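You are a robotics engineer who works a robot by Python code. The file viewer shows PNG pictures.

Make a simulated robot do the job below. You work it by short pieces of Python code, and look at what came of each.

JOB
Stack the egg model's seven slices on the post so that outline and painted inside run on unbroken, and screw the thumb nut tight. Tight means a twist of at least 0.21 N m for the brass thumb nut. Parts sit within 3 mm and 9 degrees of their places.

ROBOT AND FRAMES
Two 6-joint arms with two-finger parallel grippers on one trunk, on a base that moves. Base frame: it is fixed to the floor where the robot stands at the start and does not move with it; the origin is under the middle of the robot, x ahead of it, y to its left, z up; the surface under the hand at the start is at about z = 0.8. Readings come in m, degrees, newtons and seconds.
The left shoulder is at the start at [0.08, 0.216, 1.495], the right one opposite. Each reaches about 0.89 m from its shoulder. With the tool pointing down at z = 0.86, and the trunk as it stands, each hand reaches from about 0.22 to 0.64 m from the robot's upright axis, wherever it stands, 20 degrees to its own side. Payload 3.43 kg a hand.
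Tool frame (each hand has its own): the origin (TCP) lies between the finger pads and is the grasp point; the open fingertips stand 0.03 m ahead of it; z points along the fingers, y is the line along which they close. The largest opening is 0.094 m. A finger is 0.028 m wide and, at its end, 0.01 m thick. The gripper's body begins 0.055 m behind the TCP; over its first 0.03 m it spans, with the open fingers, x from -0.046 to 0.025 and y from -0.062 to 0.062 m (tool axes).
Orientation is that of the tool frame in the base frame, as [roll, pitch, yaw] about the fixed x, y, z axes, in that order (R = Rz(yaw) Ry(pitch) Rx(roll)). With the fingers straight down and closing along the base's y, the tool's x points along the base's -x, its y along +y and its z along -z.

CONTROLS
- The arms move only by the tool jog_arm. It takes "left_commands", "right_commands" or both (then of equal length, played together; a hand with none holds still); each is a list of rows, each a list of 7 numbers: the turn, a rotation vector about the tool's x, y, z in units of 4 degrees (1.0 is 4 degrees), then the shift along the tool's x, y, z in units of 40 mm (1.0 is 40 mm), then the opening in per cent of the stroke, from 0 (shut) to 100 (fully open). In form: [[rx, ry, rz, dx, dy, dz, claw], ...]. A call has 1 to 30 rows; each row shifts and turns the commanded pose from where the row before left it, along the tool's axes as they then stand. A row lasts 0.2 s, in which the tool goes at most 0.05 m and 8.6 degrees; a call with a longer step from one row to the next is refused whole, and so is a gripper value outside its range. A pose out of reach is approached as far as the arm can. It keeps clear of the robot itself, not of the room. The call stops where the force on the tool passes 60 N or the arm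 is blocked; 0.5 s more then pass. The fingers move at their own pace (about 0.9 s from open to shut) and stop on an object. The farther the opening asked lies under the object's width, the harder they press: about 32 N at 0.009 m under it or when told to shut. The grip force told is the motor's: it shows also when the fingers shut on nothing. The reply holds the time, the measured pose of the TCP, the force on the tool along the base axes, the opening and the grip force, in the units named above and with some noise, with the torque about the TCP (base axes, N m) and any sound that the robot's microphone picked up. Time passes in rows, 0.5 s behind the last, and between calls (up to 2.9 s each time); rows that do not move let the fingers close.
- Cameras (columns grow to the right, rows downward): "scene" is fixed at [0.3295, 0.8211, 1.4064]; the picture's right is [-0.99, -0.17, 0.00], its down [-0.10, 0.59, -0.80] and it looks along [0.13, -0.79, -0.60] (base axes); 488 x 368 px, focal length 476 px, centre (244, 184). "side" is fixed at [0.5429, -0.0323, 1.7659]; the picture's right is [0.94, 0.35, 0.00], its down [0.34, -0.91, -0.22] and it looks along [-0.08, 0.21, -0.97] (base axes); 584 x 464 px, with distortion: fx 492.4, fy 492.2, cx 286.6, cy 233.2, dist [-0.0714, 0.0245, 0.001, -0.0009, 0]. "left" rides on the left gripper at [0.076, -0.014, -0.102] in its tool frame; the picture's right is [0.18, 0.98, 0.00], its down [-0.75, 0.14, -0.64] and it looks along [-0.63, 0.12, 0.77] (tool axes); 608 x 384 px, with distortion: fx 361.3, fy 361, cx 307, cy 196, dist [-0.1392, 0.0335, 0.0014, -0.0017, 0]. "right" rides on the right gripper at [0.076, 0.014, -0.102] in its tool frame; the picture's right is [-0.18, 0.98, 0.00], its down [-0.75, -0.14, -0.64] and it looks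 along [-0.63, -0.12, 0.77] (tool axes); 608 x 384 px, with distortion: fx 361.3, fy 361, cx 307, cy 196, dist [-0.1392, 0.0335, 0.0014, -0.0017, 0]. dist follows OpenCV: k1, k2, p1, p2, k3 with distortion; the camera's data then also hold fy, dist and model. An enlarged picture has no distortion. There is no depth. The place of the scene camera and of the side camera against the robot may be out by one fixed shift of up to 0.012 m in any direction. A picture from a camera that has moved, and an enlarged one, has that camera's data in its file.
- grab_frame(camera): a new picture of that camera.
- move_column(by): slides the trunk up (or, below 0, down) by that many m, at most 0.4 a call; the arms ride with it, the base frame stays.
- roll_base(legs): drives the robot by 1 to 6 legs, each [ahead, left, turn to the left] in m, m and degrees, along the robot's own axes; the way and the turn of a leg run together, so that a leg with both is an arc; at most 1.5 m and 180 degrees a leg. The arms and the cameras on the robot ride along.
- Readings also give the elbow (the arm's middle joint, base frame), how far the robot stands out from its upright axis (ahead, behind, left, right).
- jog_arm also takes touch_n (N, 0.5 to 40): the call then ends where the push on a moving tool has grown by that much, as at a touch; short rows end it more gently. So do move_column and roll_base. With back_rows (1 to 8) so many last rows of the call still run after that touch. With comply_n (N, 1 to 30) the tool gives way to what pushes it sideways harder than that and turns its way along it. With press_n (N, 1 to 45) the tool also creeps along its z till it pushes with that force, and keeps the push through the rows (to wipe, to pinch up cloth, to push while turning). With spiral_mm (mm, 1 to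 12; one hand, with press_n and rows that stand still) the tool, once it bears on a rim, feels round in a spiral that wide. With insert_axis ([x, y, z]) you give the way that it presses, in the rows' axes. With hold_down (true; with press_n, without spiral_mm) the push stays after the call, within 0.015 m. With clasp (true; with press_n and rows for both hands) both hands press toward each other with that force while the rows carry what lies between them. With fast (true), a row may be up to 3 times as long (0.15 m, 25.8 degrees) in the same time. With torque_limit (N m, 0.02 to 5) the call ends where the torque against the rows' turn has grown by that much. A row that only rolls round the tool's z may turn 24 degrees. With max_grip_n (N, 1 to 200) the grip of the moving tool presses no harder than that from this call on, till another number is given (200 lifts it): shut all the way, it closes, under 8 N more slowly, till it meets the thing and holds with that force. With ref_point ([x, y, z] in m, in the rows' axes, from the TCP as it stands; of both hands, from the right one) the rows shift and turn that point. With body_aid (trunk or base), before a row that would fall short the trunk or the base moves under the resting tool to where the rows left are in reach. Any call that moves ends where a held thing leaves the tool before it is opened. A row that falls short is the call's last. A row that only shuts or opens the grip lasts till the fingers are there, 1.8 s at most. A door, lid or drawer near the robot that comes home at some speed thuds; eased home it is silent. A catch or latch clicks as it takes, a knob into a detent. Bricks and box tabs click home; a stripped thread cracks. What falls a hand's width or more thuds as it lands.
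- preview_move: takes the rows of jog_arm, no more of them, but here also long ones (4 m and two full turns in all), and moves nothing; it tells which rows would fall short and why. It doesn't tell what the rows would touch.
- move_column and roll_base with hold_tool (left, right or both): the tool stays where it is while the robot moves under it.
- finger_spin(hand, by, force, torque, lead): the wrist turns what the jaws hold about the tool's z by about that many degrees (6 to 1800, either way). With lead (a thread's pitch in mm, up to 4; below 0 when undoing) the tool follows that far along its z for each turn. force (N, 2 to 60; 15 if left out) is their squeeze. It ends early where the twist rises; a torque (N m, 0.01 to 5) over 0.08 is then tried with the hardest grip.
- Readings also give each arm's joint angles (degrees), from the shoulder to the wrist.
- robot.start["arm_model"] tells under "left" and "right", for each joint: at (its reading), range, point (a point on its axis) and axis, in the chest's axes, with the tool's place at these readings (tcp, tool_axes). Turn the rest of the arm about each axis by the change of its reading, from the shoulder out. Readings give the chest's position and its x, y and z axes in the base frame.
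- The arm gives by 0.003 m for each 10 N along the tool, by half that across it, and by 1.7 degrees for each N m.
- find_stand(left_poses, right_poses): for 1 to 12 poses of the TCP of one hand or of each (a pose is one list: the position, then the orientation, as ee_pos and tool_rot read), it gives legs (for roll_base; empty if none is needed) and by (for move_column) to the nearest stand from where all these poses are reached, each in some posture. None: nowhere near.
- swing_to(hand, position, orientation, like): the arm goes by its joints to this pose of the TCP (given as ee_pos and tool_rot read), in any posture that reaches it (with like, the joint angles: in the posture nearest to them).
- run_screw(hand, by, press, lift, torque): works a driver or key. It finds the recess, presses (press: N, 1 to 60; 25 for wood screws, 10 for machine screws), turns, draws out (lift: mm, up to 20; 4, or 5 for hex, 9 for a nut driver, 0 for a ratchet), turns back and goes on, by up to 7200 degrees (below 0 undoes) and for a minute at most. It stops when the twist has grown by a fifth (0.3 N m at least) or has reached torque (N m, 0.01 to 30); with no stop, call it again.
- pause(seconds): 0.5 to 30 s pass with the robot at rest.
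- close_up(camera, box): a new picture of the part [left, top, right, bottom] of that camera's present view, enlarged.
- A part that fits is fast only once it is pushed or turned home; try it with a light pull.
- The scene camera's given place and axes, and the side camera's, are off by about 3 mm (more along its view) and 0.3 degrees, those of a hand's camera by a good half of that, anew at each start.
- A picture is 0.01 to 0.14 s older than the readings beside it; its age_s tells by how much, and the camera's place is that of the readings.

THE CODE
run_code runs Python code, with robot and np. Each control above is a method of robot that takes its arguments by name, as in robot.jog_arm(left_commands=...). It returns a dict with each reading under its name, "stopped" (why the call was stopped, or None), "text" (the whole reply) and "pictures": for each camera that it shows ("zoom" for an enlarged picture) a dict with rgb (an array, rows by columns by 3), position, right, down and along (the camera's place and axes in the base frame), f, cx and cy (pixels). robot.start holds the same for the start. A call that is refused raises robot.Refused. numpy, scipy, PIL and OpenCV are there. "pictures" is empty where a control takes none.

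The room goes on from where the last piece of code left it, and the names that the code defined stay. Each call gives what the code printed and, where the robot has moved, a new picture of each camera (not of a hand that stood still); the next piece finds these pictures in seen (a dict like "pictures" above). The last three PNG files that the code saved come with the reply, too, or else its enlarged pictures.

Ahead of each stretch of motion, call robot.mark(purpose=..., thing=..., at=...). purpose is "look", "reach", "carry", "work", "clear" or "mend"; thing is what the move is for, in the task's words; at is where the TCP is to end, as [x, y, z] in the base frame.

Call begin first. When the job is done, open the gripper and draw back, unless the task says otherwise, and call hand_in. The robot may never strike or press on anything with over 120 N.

Request:
begin()

```text
The code runs in /workdir/runs/start0.
time_s: 0.0
left_ee_pos: [0.3659, 0.4267, 1.0277]
left_tool_rot: [179.9, 0.0, -180.0]
left_contact_force: [0.3, -0.1, 0.2]
left_wrist_torque: [0.01, 0.0, 0.01]
left_finger_gap: 0.094
left_grasp_force: 0.1
left_joint angles: [36.5, 2.3, 0.0, 112.3, 0.0, -114.6, -36.5]
left_elbow: [0.1226, 0.2463, 1.1361]
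right_ee_pos: [0.5232, 0.0268, 1.0269]
right_tool_rot: [-179.9, 0.0, 180.0]
right_contact_force: [-0.5, 0.3, -0.7]
right_wrist_torque: [-0.04, 0.0, 0.0]
right_finger_gap: 0.0941
right_grasp_force: 0.0
right_joint angles: [-28.6, 25.6, 0.0, 79.8, 0.0, -105.4, 28.6]
right_elbow: [0.2445, -0.1257, 1.184]
trunk travel left (down, up): [-0.826, 0.014]
robot x, y, heading: [0.0005, -0.0027, 0.0]
stands out: [0.576, 0.332, 0.489, 0.31]
chest position: [-0.0002, 0.0, 1.4957]
chest axes: [[1.0, 0.0, -0.0002], [0.0, 1.0, -0.0001], [0.0002, 0.0001, 1.0]]
at 0 s; pictures: scene, right, left, side
```

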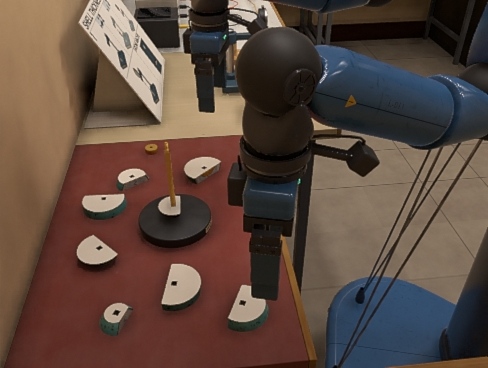

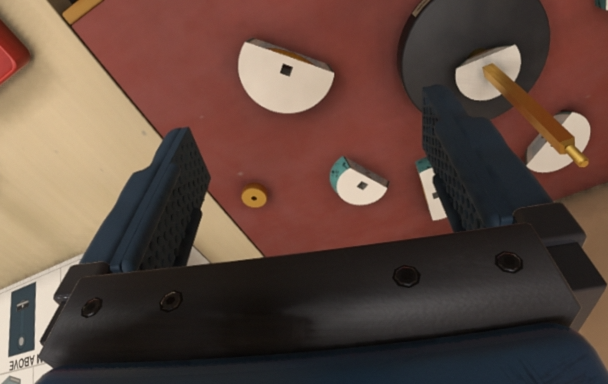

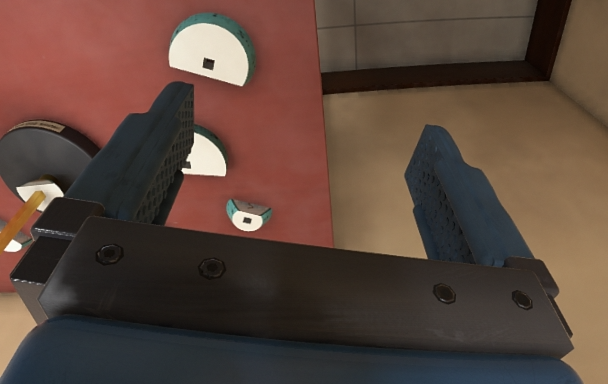

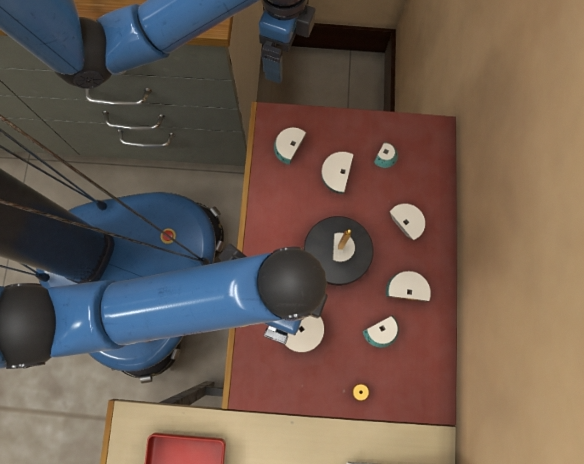

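```python
print(robot.start.keys())
print(robot.start['arm_model'])
for k,v in robot.start['pictures'].items():
    print(k,{a:b for a,b in v.items() if a!='rgb'})
from PIL import Image
import cv2
def zoom(cam,box,name=None):
    r=robot.close_up(camera=cam,box=box)
    p=r['pictures']['zoom']
    if name: Image.fromarray(p['rgb']).save(name+'.png')
    return p
z1=zoom('side',[250,110,460,420],'z1')
z2=zoom('scene',[50,120,300,350],'z2')
print({a:b for a,b in z1.items() if a!='rgb'}, z1['rgb'].shape)
```

```text
dict_keys(['stopped', 'text', 'time_s', 'left_ee_pos', 'left_tool_rot', 'left_contact_force', 'left_wrist_torque', 'left_finger_gap', 'left_grasp_force', 'left_joint angles', 'left_elbow', 'right_ee_pos', 'right_tool_rot', 'right_contact_force', 'right_wrist_torque', 'right_finger_gap', 'right_grasp_force', 'right_joint angles', 'right_elbow', 'trunk travel left (down, up)', 'robot x, y, heading', 'stands out', 'chest position', 'chest axes', 'pictures', 'arm_model'])
{'left': {'at': [36.49, 2.28, 0.0, 112.27, 0.0, -114.55, -36.49], 'range': [[-107.0, 107.0], [-66.0, 124.0], [0.0, 0.0], [2.0, 147.0], [-164.0, 164.0], [-115.0, 115.0], [-172.0, 172.0]], 'point': [[0.0797, 0.2155, 0.1021], [0.0797, 0.2155, 0.0002], [0.0832, 0.2181, -0.1084], [0.1211, 0.2461, -0.3604], [0.2078, 0.3102, -0.3518], [0.3657, 0.427, -0.2621], [0.3657, 0.427, -0.3321]], 'axis': [[-0.0002, -0.0001, 1.0], [0.5947, -0.804, 0.0], [0.0, 0.0, 0.0], [0.5947, -0.804, 0.0], [-0.7312, -0.5408, -0.4157], [0.5947, -0.804, 0.0], [-0.0002, -0.0001, 1.0]], 'slides': [False, False, False, False, False, False, False], 'tcp': [0.3657, 0.427, -0.4671], 'tool_axes': [[-1.0, 0.0, -0.0002], [0.0, 1.0, 0.0001], [0.0002, 0.0001, -1.0]]}, 'right': {'at': [-28.58, 25.6, 0.0, 79.78, 0.0, -105.37, 28.58], 'range':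 [[-107.0, 107.0], [-66.0, 124.0], [0.0, 0.0], [2.0, 147.0], [-164.0, 164.0], [-115.0, 115.0], [-172.0, 172.0]], 'point': [[0.0797, -0.2158, 0.1021], [0.0797, -0.2158, 0.0002], [0.121, -0.1933, -0.0978], [0.2466, -0.1249, -0.3106], [0.3412, -0.0733, -0.3194], [0.5241, 0.0263, -0.2621], [0.5241, 0.0263, -0.3321]], 'axis': [[0.0002, 0.0001, -1.0], [0.4784, -0.8781, 0.0], [0.0, 0.0, 0.0], [0.4784, -0.8781, 0.0], [0.8467, 0.4613, 0.2653], [0.4784, -0.8781, 0.0001], [0.0003, 0.0001, -1.0]], 'slides': [False, False, False, False, False, False, False], 'tcp': [0.5241, 0.0263, -0.4671], 'tool_axes': [[-1.0, 0.0, -0.0003], [0.0, 1.0, 0.0001], [0.0003, 0.0001, -1.0]]}}
scene {'position': array([0.3295, 0.8211, 1.4064]), 'right': array([-0.9859, -0.1674,  0.    ]), 'down': array([-0.1   ,  0.5888, -0.8021]), 'along': array([ 0.1343, -0.7908, -0.5972]), 'f': 476.1, 'cx': 244.0, 'cy': 184.0, 'age_s': 0.03}
right {'position': array([0.4484, 0.0415, 1.1308]), 'right': array([ 1.843e-01,  9.829e-01, -8.000e-04]), 'down': array([ 0.7547, -0.141 ,  0.6408]), 'along': array([ 0.6297, -0.1187, -0.7678]), 'f': 361.3, 'cx': 307.0, 'cy': 196.0, 'fy': 361.0, 'dist': array([-0.1392,  0.0335,  0.0014, -0.0017,  0.    ]), 'model': 'radial', 'age_s': 0.032}
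left {'position': array([0.2898, 0.4126, 1.1295]), 'right': array([-1.843e-01,  9.829e-01,  6.000e-04]), 'down': array([0.754 , 0.141 , 0.6415]), 'along': array([ 0.6305,  0.1187, -0.767 ]), 'f': 361.3, 'cx': 307.0, 'cy': 196.0, 'fy': 361.0, 'dist': array([-0.1392,  0.0335,  0.0014, -0.0017,  0.    ]), 'model': 'radial', 'age_s': 0.023}
side {'position': array([ 0.5429, -0.0323,  1.7659]), 'right': array([0.938 , 0.3466, 0.    ]), 'down': array([ 0.3379, -0.9145, -0.2225]), 'along': array([-0.0771,  0.2087, -0.9749]), 'f': 492.4, 'cx': 286.6, 'cy': 233.2, 'fy': 492.2, 'dist': array([-0.0714,  0.0245,  0.001 , -0.0009,  0.    ]), 'model': 'radial', 'age_s': 0.038}
{'position': array([ 0.5429, -0.0323,  1.7659]), 'right': array([0.938 , 0.3466, 0.    ]), 'down': array([ 0.3379, -0.9145, -0.2225]), 'along': array([-0.0771,  0.2087, -0.9749]), 'f': 721.8, 'cx': 189.4, 'cy': 183.3, 'age_s': 0.038} (462, 584, 3)
at 0 s; pictures: z1.png, z2.png
```

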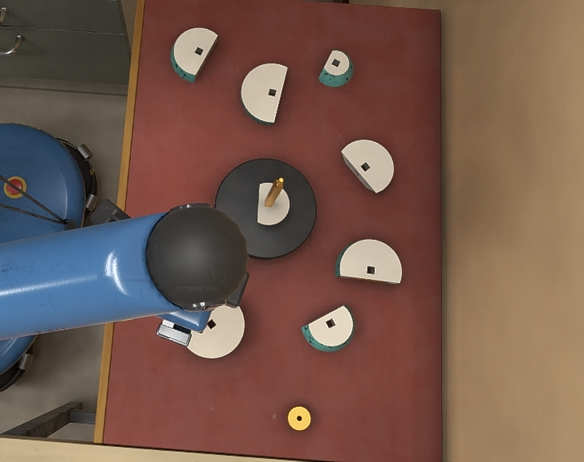

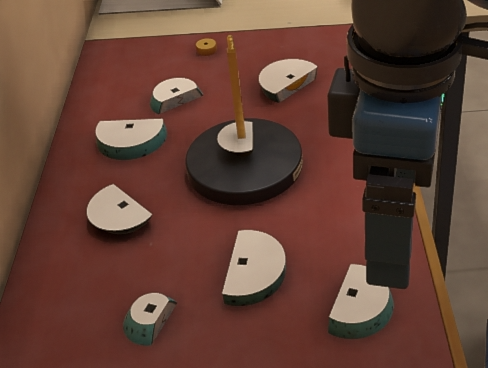

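```python
side_px={'A':(290,145),'B':(338,172),'C':(386,154),'D':(408,221),'E':(409,286),'F':(381,332),'G':(305,333),'post':(341,246),'nut':(361,392)}
scene_px={'A':(248,309),'B':(181,287),'C':(116,317),'D':(96,252),'E':(104,206),'F':(132,179),'G':(202,169),'post':(172,200),'nut':(152,149)}
def box(c,w,asp):
    return [c[0]-w/2,c[1]-w/2/asp,c[0]+w/2,c[1]+w/2/asp]
ZS={};ZC={}
for k in side_px:
    ZS[k]=zoom('side',[int(round(x)) for x in box(side_px[k],84,584/464)])
    ZC[k]=zoom('scene',[int(round(x)) for x in box(scene_px[k],76,488/368)])
def mosaic(ims,cols,name):
    h=max(i.shape[0] for i in ims);w=max(i.shape[1] for i in ims)
    rows=(len(ims)+cols-1)//cols
    M=np.zeros((rows*h,cols*w,3),np.uint8)
    for n,i in enumerate(ims):
        r,c=divmod(n,cols);M[r*h:r*h+i.shape[0],c*w:c*w+i.shape[1]]=i
    Image.fromarray(M).save(name+'.png')
mosaic([ZS[k]['rgb'] for k in ZS],3,'ms')
mosaic([ZC[k]['rgb'] for k in ZC],3,'mc')
for k in ZS: print(k,ZS[k]['rgb'].shape,ZS[k]['f'],ZS[k]['cx'],ZS[k]['cy'],ZC[k]['rgb'].shape,ZC[k]['f'],ZC[k]['cx'],ZC[k]['cy'])
```

```text
A (462, 584, 3) 3402.4 268.0 843.3 (368, 488, 3) 3020.8 218.6 -609.1
B (462, 584, 3) 3399.0 -64.8 655.7 (368, 488, 3) 3020.8 643.7 -469.5
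C (462, 584, 3) 3368.4 -393.9 777.6 (368, 488, 3) 3020.8 1056.1 -659.9
D (462, 584, 3) 3368.4 -544.4 315.8 (368, 488, 3) 3020.8 1183.0 -247.4
E (462, 584, 3) 3361.8 -550.3 -132.7 (368, 488, 3) 3020.8 1132.3 44.4
F (462, 584, 3) 3368.4 -359.5 -449.9 (368, 488, 3) 3020.8 954.6 215.7
G (462, 584, 3) 3402.4 163.7 -461.5 (368, 488, 3) 3020.8 510.5 279.2
post (462, 584, 3) 3405.9 -85.6 142.1 (368, 488, 3) 3020.8 700.8 82.5
nut (462, 584, 3) 3343.2 -219.7 -858.2 (368, 488, 3) 3020.8 827.7 406.1
at 0 s; pictures: ms.png, mc.png
```

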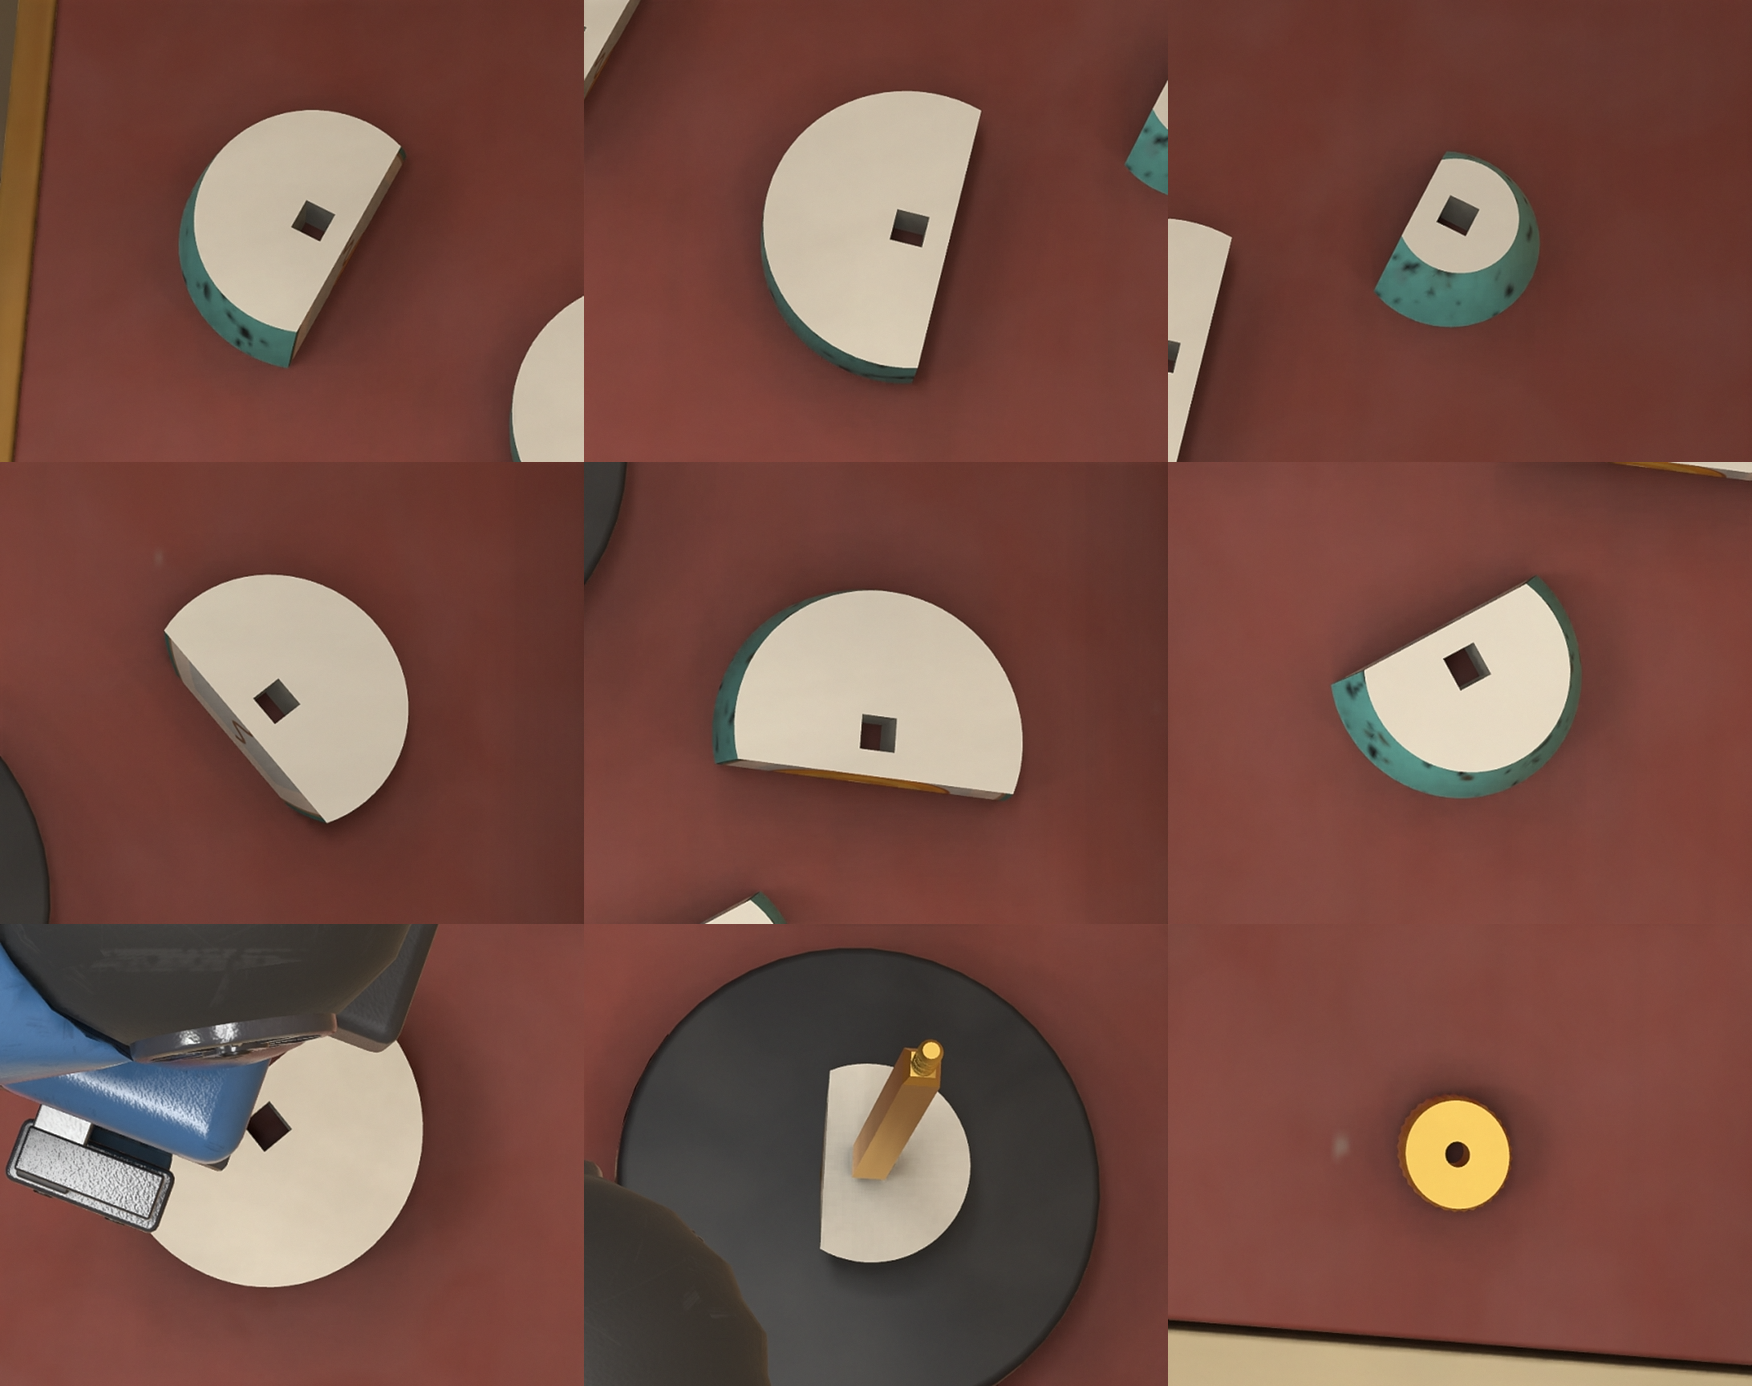

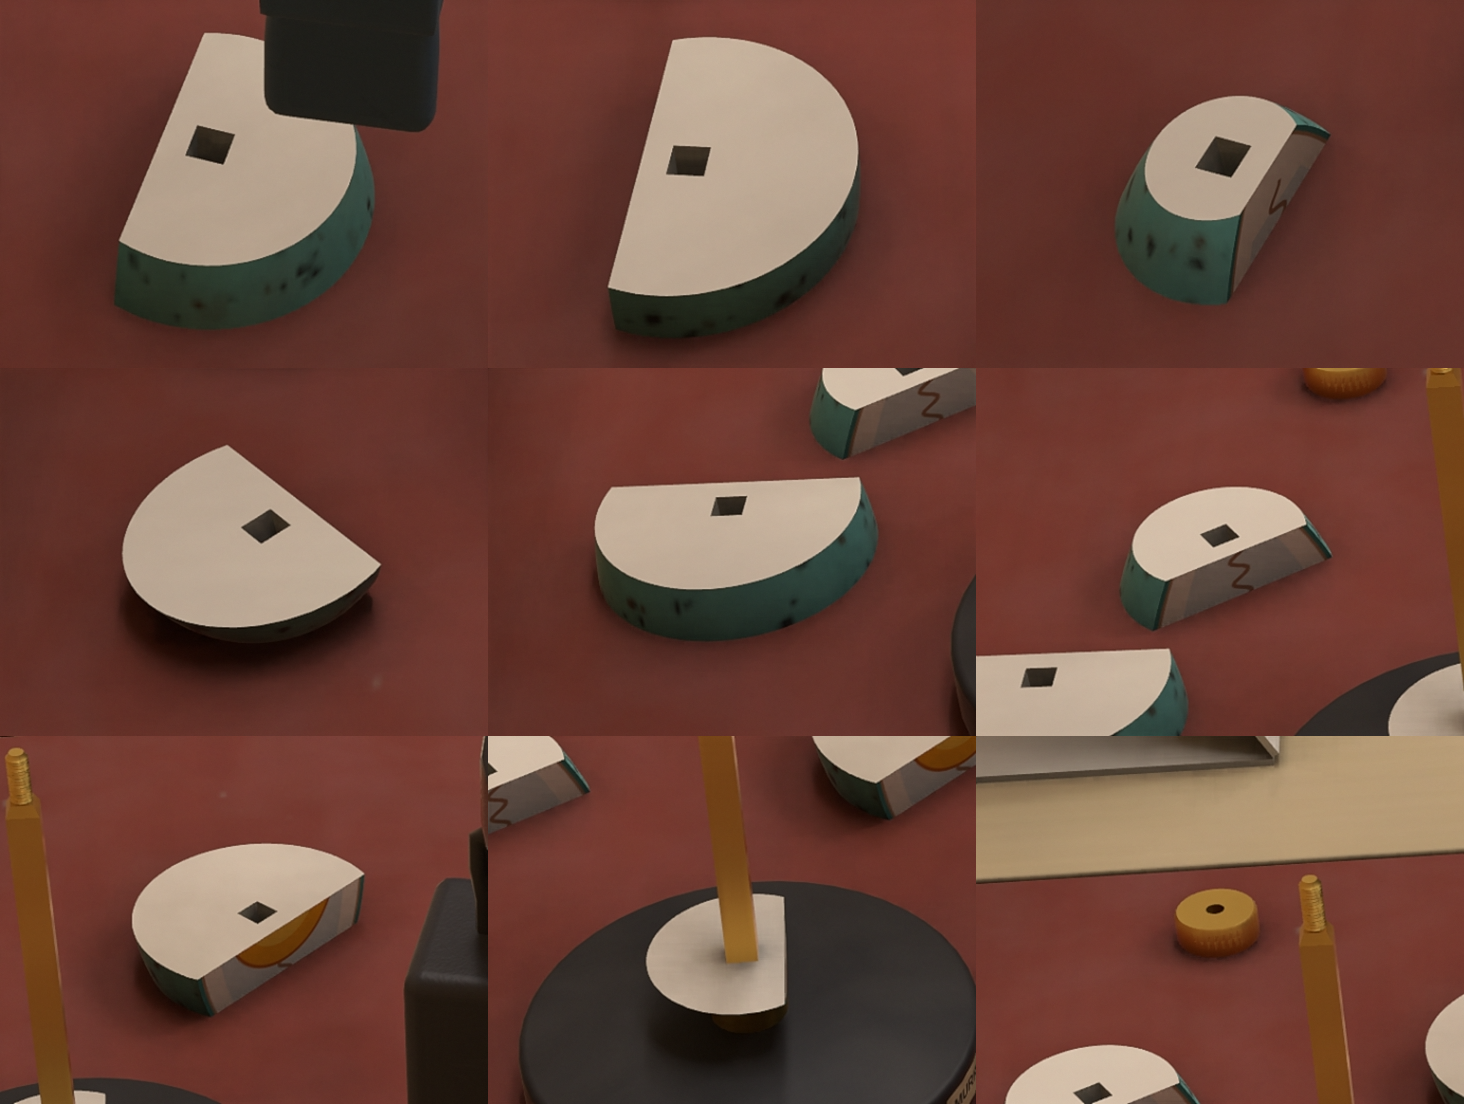

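```python
right_px={'G':(286,75),'F':(359,181),'nut':(254,196),'cap':(487,72),'tip':(560,140)}
left_px={'A':(211,50),'C':(248,215),'B':(200,150),'cap':(50,170)}
ZR={k:zoom('right',[int(round(x)) for x in np.clip(box(c,150,608/384),0,[608,384,608,384])]) for k,c in right_px.items()}
ZL={k:zoom('left',[int(round(x)) for x in np.clip(box(c,150,608/384),0,[608,384,608,384])]) for k,c in left_px.items()}
mosaic([z['rgb'] for z in ZR.values()]+[z['rgb'] for z in ZL.values()],3,'mh')
zp=zoom('scene',[70,0,190,125],'poster')
```

```text
at 0 s; pictures: mh.png, poster.png
```

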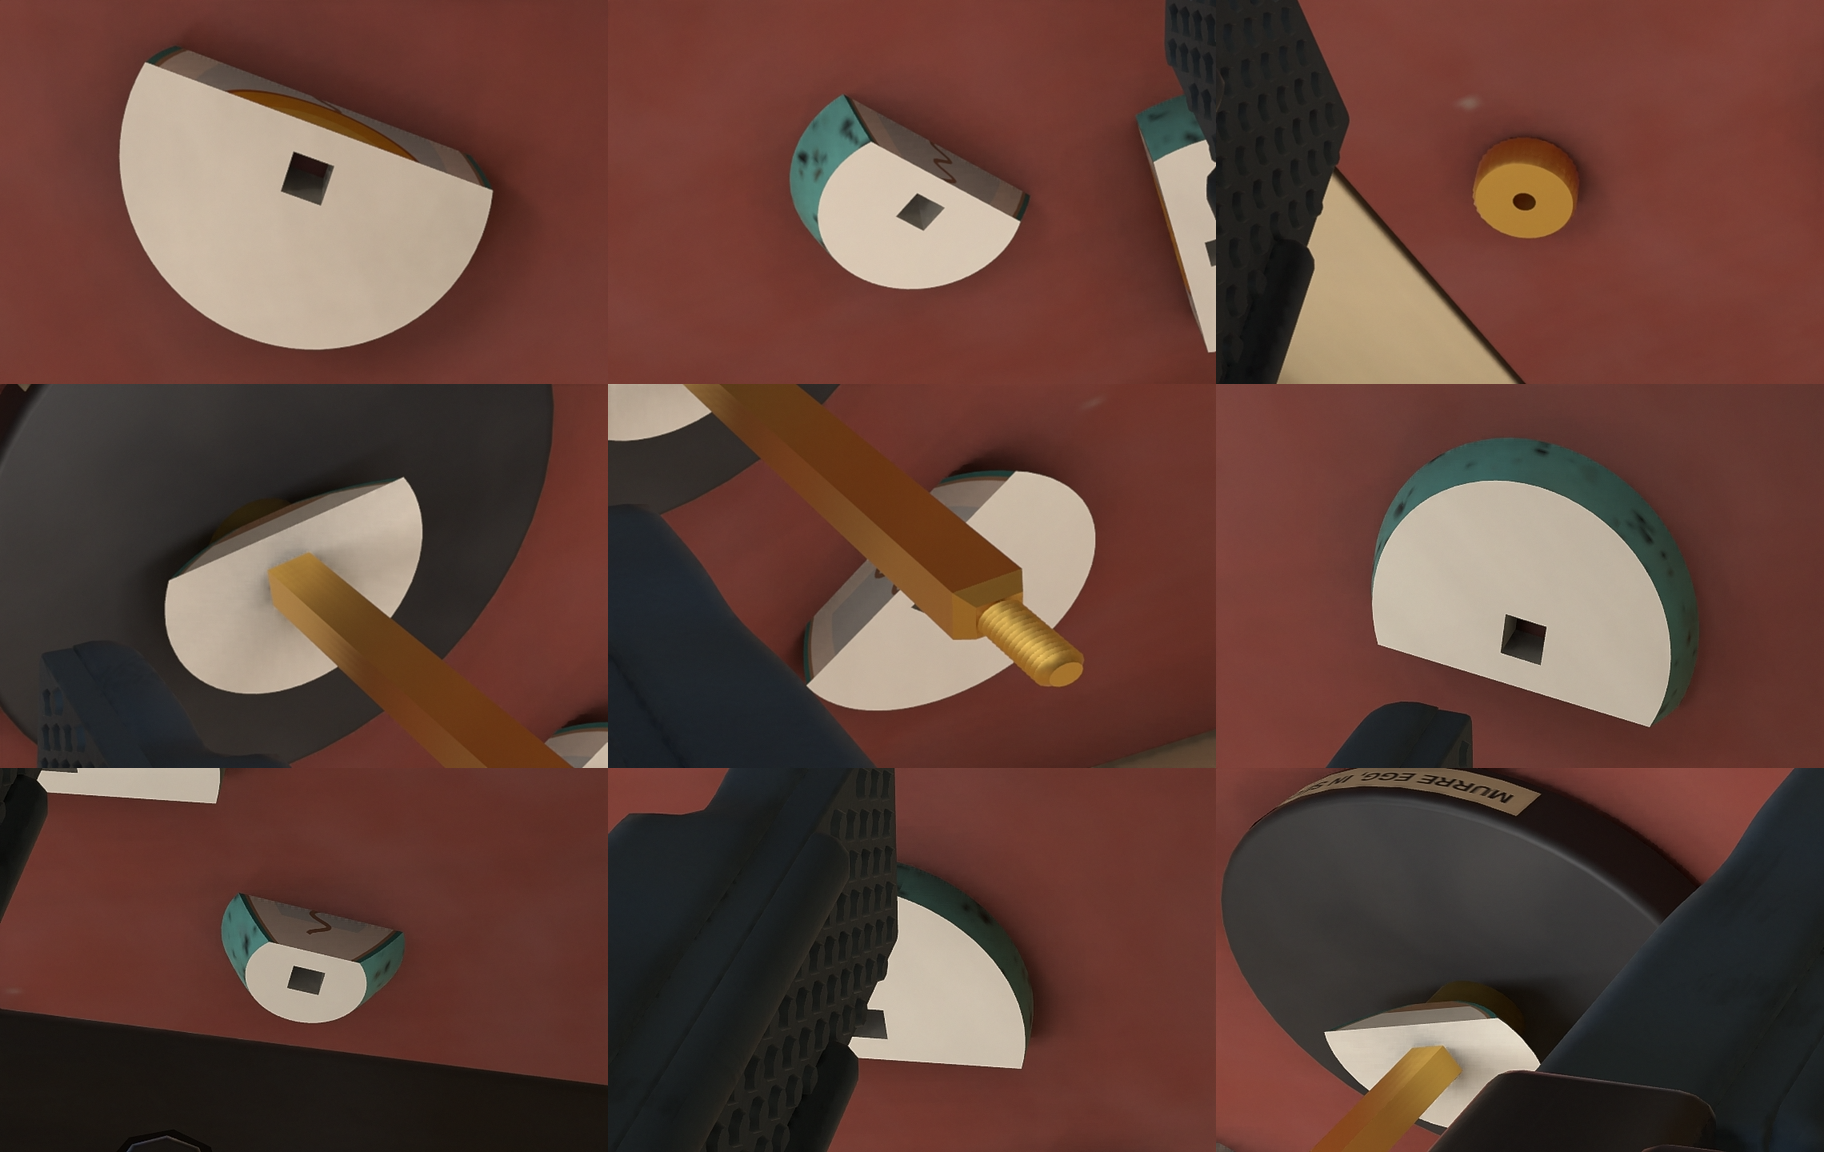

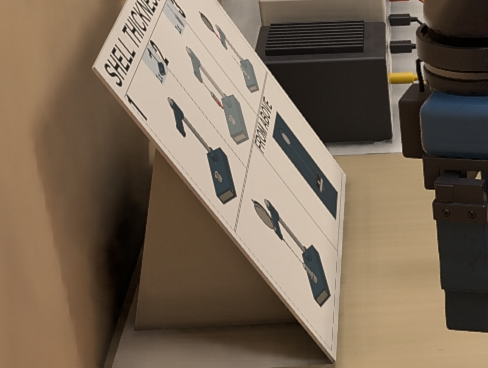

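```python
from scipy import ndimage as ndi
from scipy.optimize import least_squares
from scipy.spatial.transform import Rotation as Rot
def camR(p): 
    R=np.array([p['right'],p['down'],p['along']]).T
    u,s,vt=np.linalg.svd(R);return u@vt
def rays(p,uv,corr=None):
    uv=np.atleast_2d(np.array(uv,float))
    if 'dist' in p and p['dist'] is not None:
        K=np.array([[p['f'],0,p['cx']],[0,p.get('fy',p['f']),p['cy']],[0,0,1]])
        n=cv2.undistortPoints(uv.reshape(-1,1,2),K,np.array(p['dist'])).reshape(-1,2)
    else:
        n=(uv-[p['cx'],p['cy']])/p['f']
    d=np.c_[n,np.ones(len(n))]
    R=camR(p);o=np.array(p['position'],float)
    if corr is not None:
        o=o+R@corr[:3];R=R@Rot.from_rotvec(corr[3:6]).as_matrix()
    return o,d@R.T
def onz(p,uv,z,corr=None):
    o,d=rays(p,uv,corr);t=(z-o[2])/d[:,2];return o+d*t[:,None]
def proj(p,P,corr=None):
    P=np.atleast_2d(np.array(P,float));R=camR(p);o=np.array(p['position'],float)
    if corr is not None:
        o=o+R@corr[:3];R=R@Rot.from_rotvec(corr[3:6]).as_matrix()
    c=(P-o)@R
    if 'dist' in p and p['dist'] is not None:
        K=np.array([[p['f'],0,p['cx']],[0,p.get('fy',p['f']),p['cy']],[0,0,1]])
        return cv2.projectPoints(c,np.zeros(3),np.zeros(3),K,np.array(p['dist']))[0].reshape(-1,2)
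    return c[:,:2]/c[:,2:]*p['f']+[p['cx'],p['cy']]
def topmask(p,seed):
    im=cv2.GaussianBlur(p['rgb'].astype(np.float32),(0,0),0.8)
    c=im[seed[1]-3:seed[1]+4,seed[0]-3:seed[0]+4].reshape(-1,3).mean(0)
    r=(im/c).min(2)
    m=r>0.76
    m=ndi.binary_opening(m,iterations=1)
    lab,n=ndi.label(m);m=lab==lab[seed[1],seed[0]]
    return m
def contours(m):
    cs,h=cv2.findContours(m.astype(np.uint8),cv2.RETR_CCOMP,cv2.CHAIN_APPROX_NONE)
    outer=max([c for c,hh in zip(cs,h[0]) if hh[3]<0],key=len)[:,0].astype(float)
    inn=[c for c,hh in zip(cs,h[0]) if hh[3]>=0]
    inner=max(inn,key=len)[:,0].astype(float) if inn else None
    return outer,inner
def refine(p,c,m):
    # move to the max gradient along the normal
    g=cv2.GaussianBlur(p['rgb'].astype(np.float32).sum(2),(0,0),1.0)
    ms=cv2.GaussianBlur(m.astype(np.float32),(0,0),2.5)
    gy,gx=np.gradient(ms)
    n=np.c_[ndi.map_coordinates(gx,c[:,::-1].T,order=1),ndi.map_coordinates(gy,c[:,::-1].T,order=1)]
    n/=np.linalg.norm(n,axis=1)[:,None]+1e-9
    ts=np.arange(-3,3.01,0.25)
    prof=np.array([ndi.map_coordinates(g,(c+n*t)[:,::-1].T,order=3,mode='nearest') for t in ts])
    d=np.gradient(prof,axis=0);k=d.argmax(0)
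    return c+n*ts[k][:,None]+0.5   # pixel centres at +0.5
obs=[]
seedsS={'A':(250,200),'B':(250,230),'C':(320,240),'D':(330,200),'E':(290,190),'F':(310,270),'G':(340,280),'post':(350,270)}
seedsC={'A':(270,200),'B':(280,160),'C':(205,190),'D':(200,200),'E':(220,185),'F':(240,140),'G':(220,140),'post':(200,230)}
seedsR={'G':(300,280),'F':(280,250),'cap':(220,250),'tip':(280,280)}
seedsL={'A':(290,170),'C':(310,240)}
vis=[]
for cam,Z,S in (('side',ZS,seedsS),('scene',ZC,seedsC),('right',ZR,seedsR),('left',ZL,seedsL)):
    for k,s in S.items():
        p=Z[k];m=topmask(p,s);o,i=contours(m)
        o=refine(p,o,m)[::4]; i=refine(p,i,m)[::2] if i is not None and len(i)>40 else None
        kk={'post':'cap','tip':'D'}.get(k,k)
        if kk=='cap': i=None
        obs.append(dict(cam=cam,k=kk,p=p,o=o,i=i))
        v=p['rgb'].copy()
        for q in o: cv2.circle(v,tuple(int(x) for x in q),1,(0,255,0),-1)
        if i is not None:
            for q in i: cv2.circle(v,tuple(int(x) for x in q),1,(0,0,255),-1)
            print(cam,kk,onz(p,i.mean(0),0.82).round(4))
        vis.append(cv2.resize(v,None,fx=.6,fy=.6))
mosaic(vis,5,'v')
```

```text
side A [[0.4148 0.3531 0.82  ]]
side B [[0.531  0.3308 0.82  ]]
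side C [[0.6003 0.4031 0.82  ]]
side D [[0.6832 0.274  0.82  ]]
side E [[0.731  0.1432 0.82  ]]
side F [[0.7026 0.0595 0.82  ]]
scene A [[0.4119 0.3479 0.82  ]]
scene B [[0.5274 0.3276 0.82  ]]
scene C [[0.5969 0.3984 0.82  ]]
scene D [[0.6791 0.2713 0.82  ]]
scene E [[0.7274 0.1394 0.82  ]]
scene F [[0.6985 0.0578 0.82  ]]
scene G [[0.5561 0.0012 0.82  ]]
right G [[0.5578 0.0023 0.82  ]]
right F [[0.6998 0.056  0.82  ]]
left A [[0.4118 0.3481 0.82  ]]
left C [[0.5945 0.3978 0.82  ]]
at 0 s; pictures: v.png
```

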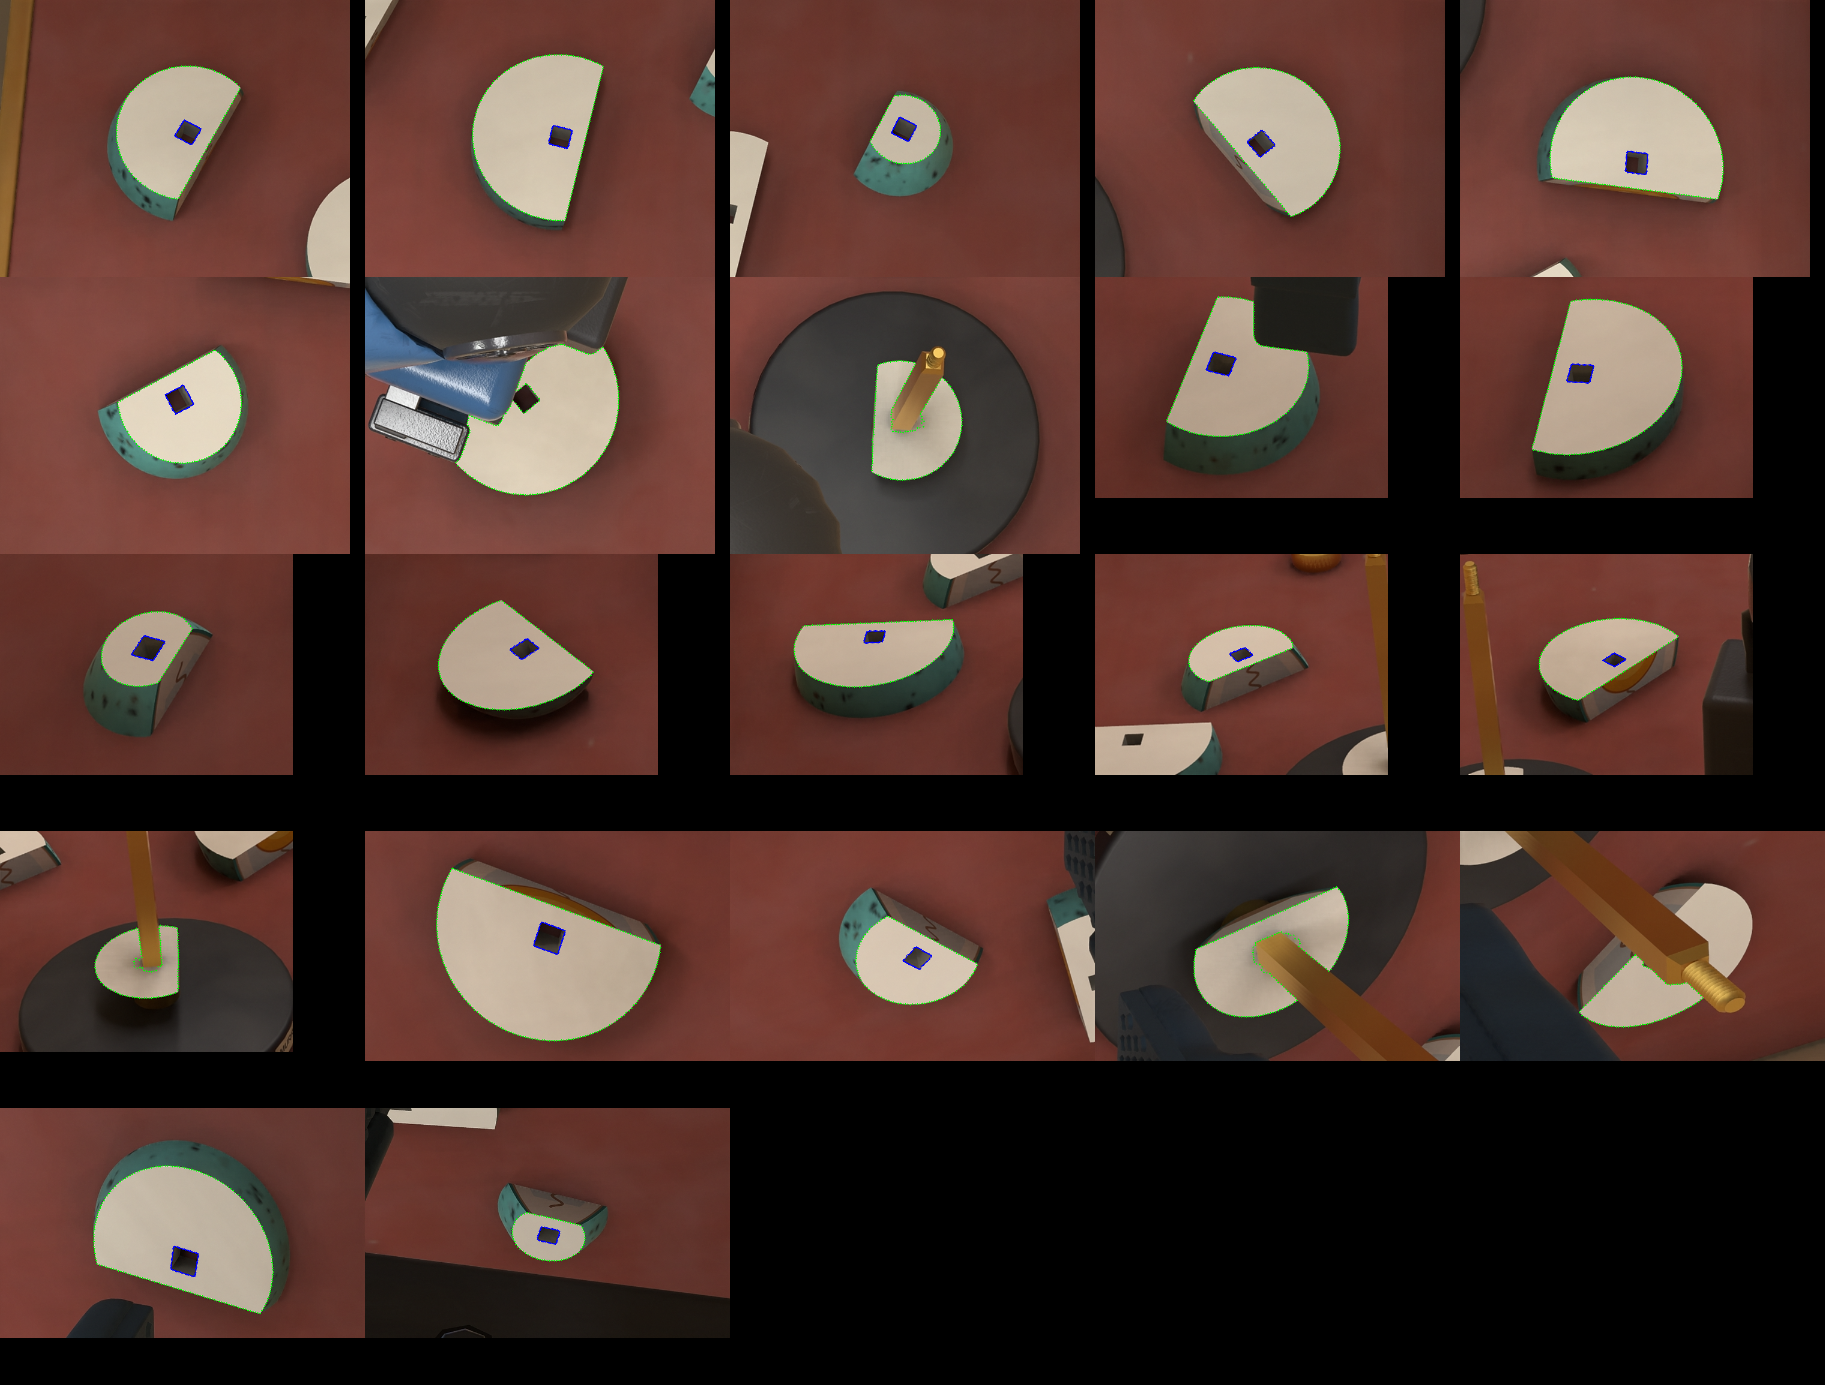

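```python
keys=['A','B','C','D','E','F','G','cap']
init={'A':(.412,.348,.82,-9,.033),'B':(.528,.328,.82,6,.042),'C':(.596,.398,.82,172,.018),'D':(.679,.271,.82,240,.038),'E':(.727,.139,.82,283,.041),'F':(.699,.057,.82,138,.03),'G':(.557,.002,.82,150,.042),'cap':(.587,.17,.85,197,.027)}
cams=['side','scene','right','left']
def sd_D(P,x,y,yaw,r,d):
    q=P[:,:2]-[x,y];n=np.array([np.cos(yaw),np.sin(yaw)])
    return np.maximum(np.linalg.norm(q,axis=1)-r,q@n-d)
def sd_sq(P,x,y,yaw,w):
    q=P[:,:2]-[x,y];n=np.array([np.cos(yaw),np.sin(yaw)]);t=np.array([-n[1],n[0]])
    return np.maximum(abs(q@n),abs(q@t))-w
tipobs=[('side',ZS['post'],(931.5-584,1050.5-924)),('scene',ZC['nut'],(1309.5-976,880-736)),('right',ZR['tip'],(1066-608,672-384))]
def unpack(v):
    S={k:v[5*i:5*i+5] for i,k in enumerate(keys)}
    C={c:v[45+6*i:51+6*i] for i,c in enumerate(cams)}
    return S,v[40],v[41],v[42:45],C
def res(v,s=0.3):
    S,d,w,tip,C=unpack(v);R=[]
    for o in obs:
        x,y,z,yaw,r=S[o['k']]
        e=sd_D(onz(o['p'],o['o'],z,C[o['cam']]),x,y,yaw,r,d)*1000
        if o['i'] is not None: e=np.r_[e,sd_sq(onz(o['p'],o['i'],z,C[o['cam']]),x,y,yaw,w)*1000]
        R.append(np.sign(e)*np.sqrt(np.log1p((e/s)**2))*s/0.4)
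    for c,p,uv in tipobs: R.append((proj(p,tip,C[c])[0]-uv)/1.0)
    for c in cams:
        sp,sr=(0.008,0.3) if c in('side','scene') else (0.0017,0.17)
        R.append(C[c][:3]/sp);R.append(np.degrees(C[c][3:])/sr)
    return np.concatenate(R)
v0=np.r_[np.concatenate([[*init[k][:3],np.radians(init[k][3]),init[k][4]] for k in keys]),0.012,0.005,.587,.17,1.0,np.zeros(24)]
for s in (5,1,0.25):
    sol=least_squares(res,v0,args=(s,),x_scale=0.001,max_nfev=40);v0=sol.x
S,d,w,tip,C=unpack(v0)
for k in keys: print(k,S[k][:3].round(4),np.degrees(S[k][3]).round(2),(S[k][4]*1000).round(2))
print(d,w,tip)
for c in cams: print(c,(C[c][:3]*1000).round(1),np.degrees(C[c][3:]).round(2))
for o in obs:
    x,y,z,yaw,r=S[o['k']];e=sd_D(onz(o['p'],o['o'],z,C[o['cam']]),x,y,yaw,r,d)*1000
    print(o['cam'],o['k'],np.median(abs(e)).round(3),end='; ')
```

```text
A [0.4138 0.3473 0.8192] -7.62 35.22
B [0.5291 0.3259 0.8182] 5.65 42.72
C [0.5978 0.3973 0.8197] 172.24 18.13
D [0.6804 0.2697 0.8185] 238.06 37.88
E [0.7279 0.1396 0.8198] 283.06 40.17
F [0.7002 0.0567 0.8182] 137.56 28.3
G [0.5575 0.0027 0.8193] 149.34 42.27
cap [0.5731 0.1697 0.8483] 196.06 27.6
0.012035888829219835 0.004792572695044751 [0.57315055 0.16973473 0.98273933]
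side [-4.2  3.1  7.4] [-0.03  0.1  -0.13]
scene [1.4 1.1 6.1] [-0.02 -0.21  0.2 ]
right [ 0.1 -1.1  0.4] [-0.02  0.06 -0.05]
left [-0.   1.6 -0.8] [-0.05 -0.08  0.03]
side A 0.031; side B 0.023; side C 0.026; side D 0.024; side E 0.024; side F 0.024; side G 0.073; side cap 0.07; scene A 0.028; scene B 0.027; scene C 0.025; scene D 0.033; scene E 0.04; scene F 0.04; scene G 0.04; scene cap 0.079; right G 0.017; right F 0.025; right cap 0.031; right D 0.051; left A 0.018; left C 0.026;
at 0 s; pictures: none, as the robot has not moved
```

```python
def on_flat(k,cam,p,uv):
    x,y,z,yaw,r=S[k];n=np.array([np.cos(yaw),np.sin(yaw),0]);o,dd=rays(p,uv,C[cam])
    t=(d-(o-[x,y,z])@n)/(dd@n);P=o+dd*t[:,None]
    return P[0,2].round(4),(np.linalg.norm(P[0,:2]-[x,y])*1000).round(2)
print('F',on_flat('F','scene',ZC['F'],(1156-976,630-368)),on_flat('F','scene',ZC['F'],(1332-976,558-368)),on_flat('F','right',ZR['F'],(845-608,95)),on_flat('F','right',ZR['F'],(1030-608,195)))
print('G',on_flat('G','scene',ZC['G'],(211,1017-736)),on_flat('G','right',ZR['G'],(178,46)))
print('C',on_flat('C','left',ZL['C'],(240,893-768)),on_flat('C','left',ZL['C'],(404,932-768)))
def outline(x,y,z,yaw,r,dd=None):
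    dd=d if dd is None else dd
    a0=np.arccos(min(1,dd/r));a=np.linspace(a0,2*np.pi-a0,80)+yaw
    return np.c_[x+r*np.cos(a),y+r*np.sin(a),np.full(80,z)]
def draw(v,p,P,corr,col=(0,255,0),sc=1,closed=True):
    q=(proj(p,P,corr))*sc-0.5
    cv2.polylines(v,[np.round(q*16).astype(np.int32)],closed,col,1,cv2.LINE_AA,4)
zt=zoom('scene',[148,134,188,164]); zr=zoom('right',[520,115,608,171]); zs=zoom('side',[328,220,368,252]); zn=zoom('right',[219,174,289,218]); zn2=zoom('scene',[132,134,172,164]);zn3=zoom('side',[341,376,381,408])
mosaic([zt['rgb'],zr['rgb'],zs['rgb'],zn['rgb'],zn2['rgb'],zn3['rgb']],3,'v')
```

```text
F (np.float64(0.8013), np.float64(34.12)) (np.float64(0.8011), np.float64(35.05)) (np.float64(0.8014), np.float64(34.76)) (np.float64(0.801), np.float64(35.12))
G (np.float64(0.8015), np.float64(37.9)) (np.float64(0.8013), np.float64(37.47))
C (np.float64(0.8018), np.float64(27.89)) (np.float64(0.8016), np.float64(28.46))
at 0 s; pictures: v.png
```

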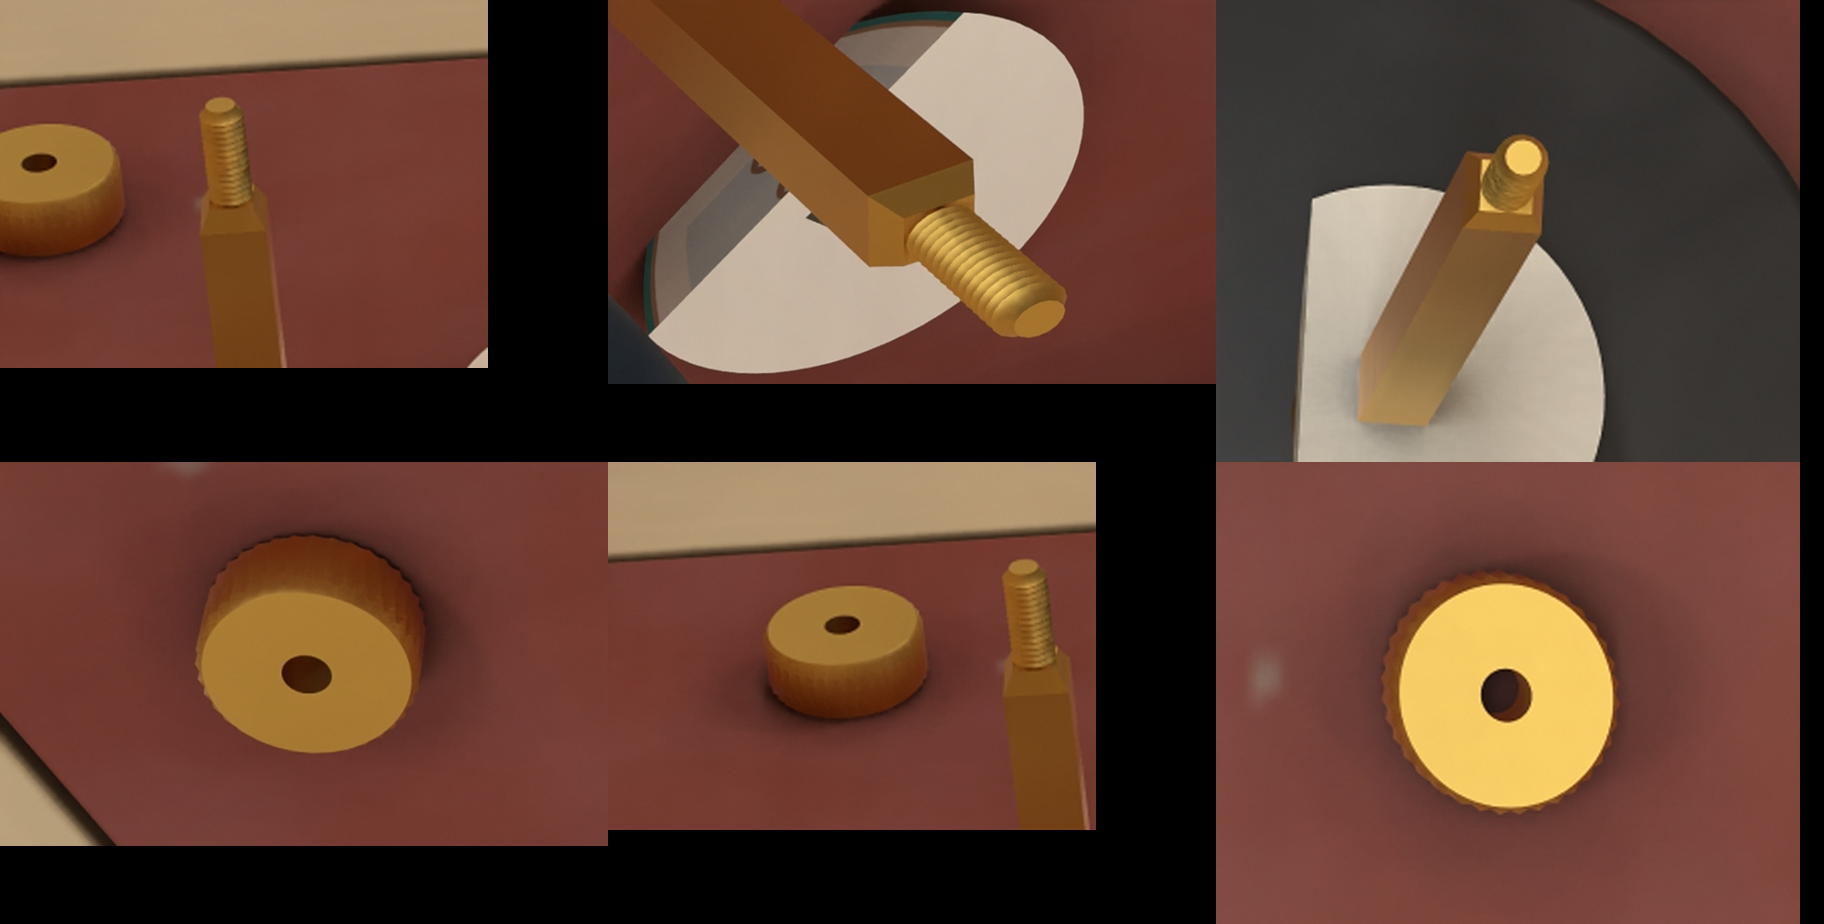

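```python
def tri(L):
    A=np.zeros((3,3));b=np.zeros(3);RR=[]
    for cam,p,uv in L:
        o,dd=rays(p,uv,C[cam]);u=dd[0]/np.linalg.norm(dd[0]);M=np.eye(3)-np.outer(u,u);A+=M;b+=M@o;RR.append((M,o))
    P=np.linalg.solve(A,b);return P,[round(np.linalg.norm(M@(P-o))*1000,2) for M,o in RR]
nut,e=tri([('right',zn,(307,674-462)),('scene',zn2,(842-608,625-462)),('side',zn3,(1506-1216,695-462))]);print('nut',nut,e)
print('nut dia',np.linalg.norm(np.diff(onz(zn3,[(1382-1216,690-462),(1619-1216,695-462)],0.808,C['side']),axis=0)),'hole',np.linalg.norm(np.diff(onz(zn3,[(1481-1216,695-462),(1532-1216,695-462)],nut[2],C['side']),axis=0)))
print('tip',tri([('scene',zt,(220.5,105)),('right',zr,(1039.5-608,319)),('side',zs,(1523-1216,157))]))
c1,e=tri([('right',zr,(868-608,196)),('side',zs,(1465-1216,228))]);print(c1,e)
c2,e=tri([('right',zr,(869-608,266)),('side',zs,(1541-1216,234))]);print(c2,e)
c3,e=tri([('right',zr,(973-608,159)),('side',zs,(1468-1216,152))]);print(c3,e)
print(np.linalg.norm(c1-c2),np.linalg.norm(c1-c3))
print(tri([('right',zr,(904-608,219)),('side',zs,(1480-1216,209))]))
ZT=0.8012
order=['D','G','B','E','A','F','C']
rb={k:S[(['cap']+order)[i]][4] for i,k in enumerate(order)}
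vis=[]
for cam,Z in (('scene',ZC),('side',ZS)):
  for k in 'ABEG':
    v=Z[k]['rgb'].copy();x,y,z,yaw,r=S[k]
    v=np.clip(v*1.5,0,255).astype(np.uint8)
    draw(v,Z[k],outline(x,y,ZT,yaw,rb[k]),C[cam]);vis.append(v)
mosaic(vis,4,'v')
print({k:round((S[k][2]-ZT)*1000,1) for k in order},sum(S[k][2]-ZT for k in order)+S['cap'][2])
```

```text
nut [ 0.70030549 -0.06735052  0.81307761] [np.float64(0.08), np.float64(0.09), np.float64(0.03)]
nut dia 0.03119166339558269 hole 0.006678906600562203
tip (array([0.57320601, 0.16965371, 0.98310944]), [np.float64(0.08), np.float64(0.12), np.float64(0.16)])
[0.57035939 0.16428971 0.96482425] [np.float64(0.06), np.float64(0.06)]
[0.57874751 0.16658712 0.96502887] [np.float64(0.09), np.float64(0.09)]
[0.5677868  0.17285452 0.96490916] [np.float64(0.06), np.float64(0.06)]
0.00869945695193353 0.008943227678508093
(array([0.57118341, 0.16606009, 0.96812652]), [np.float64(0.18), np.float64(0.18)])
{'D': np.float64(17.3), 'G': np.float64(18.1), 'B': np.float64(17.0), 'E': np.float64(18.6), 'A': np.float64(18.0), 'F': np.float64(17.0), 'C': np.float64(18.5)} 0.9727031562313989
at 0 s; pictures: none, as the robot has not moved
```

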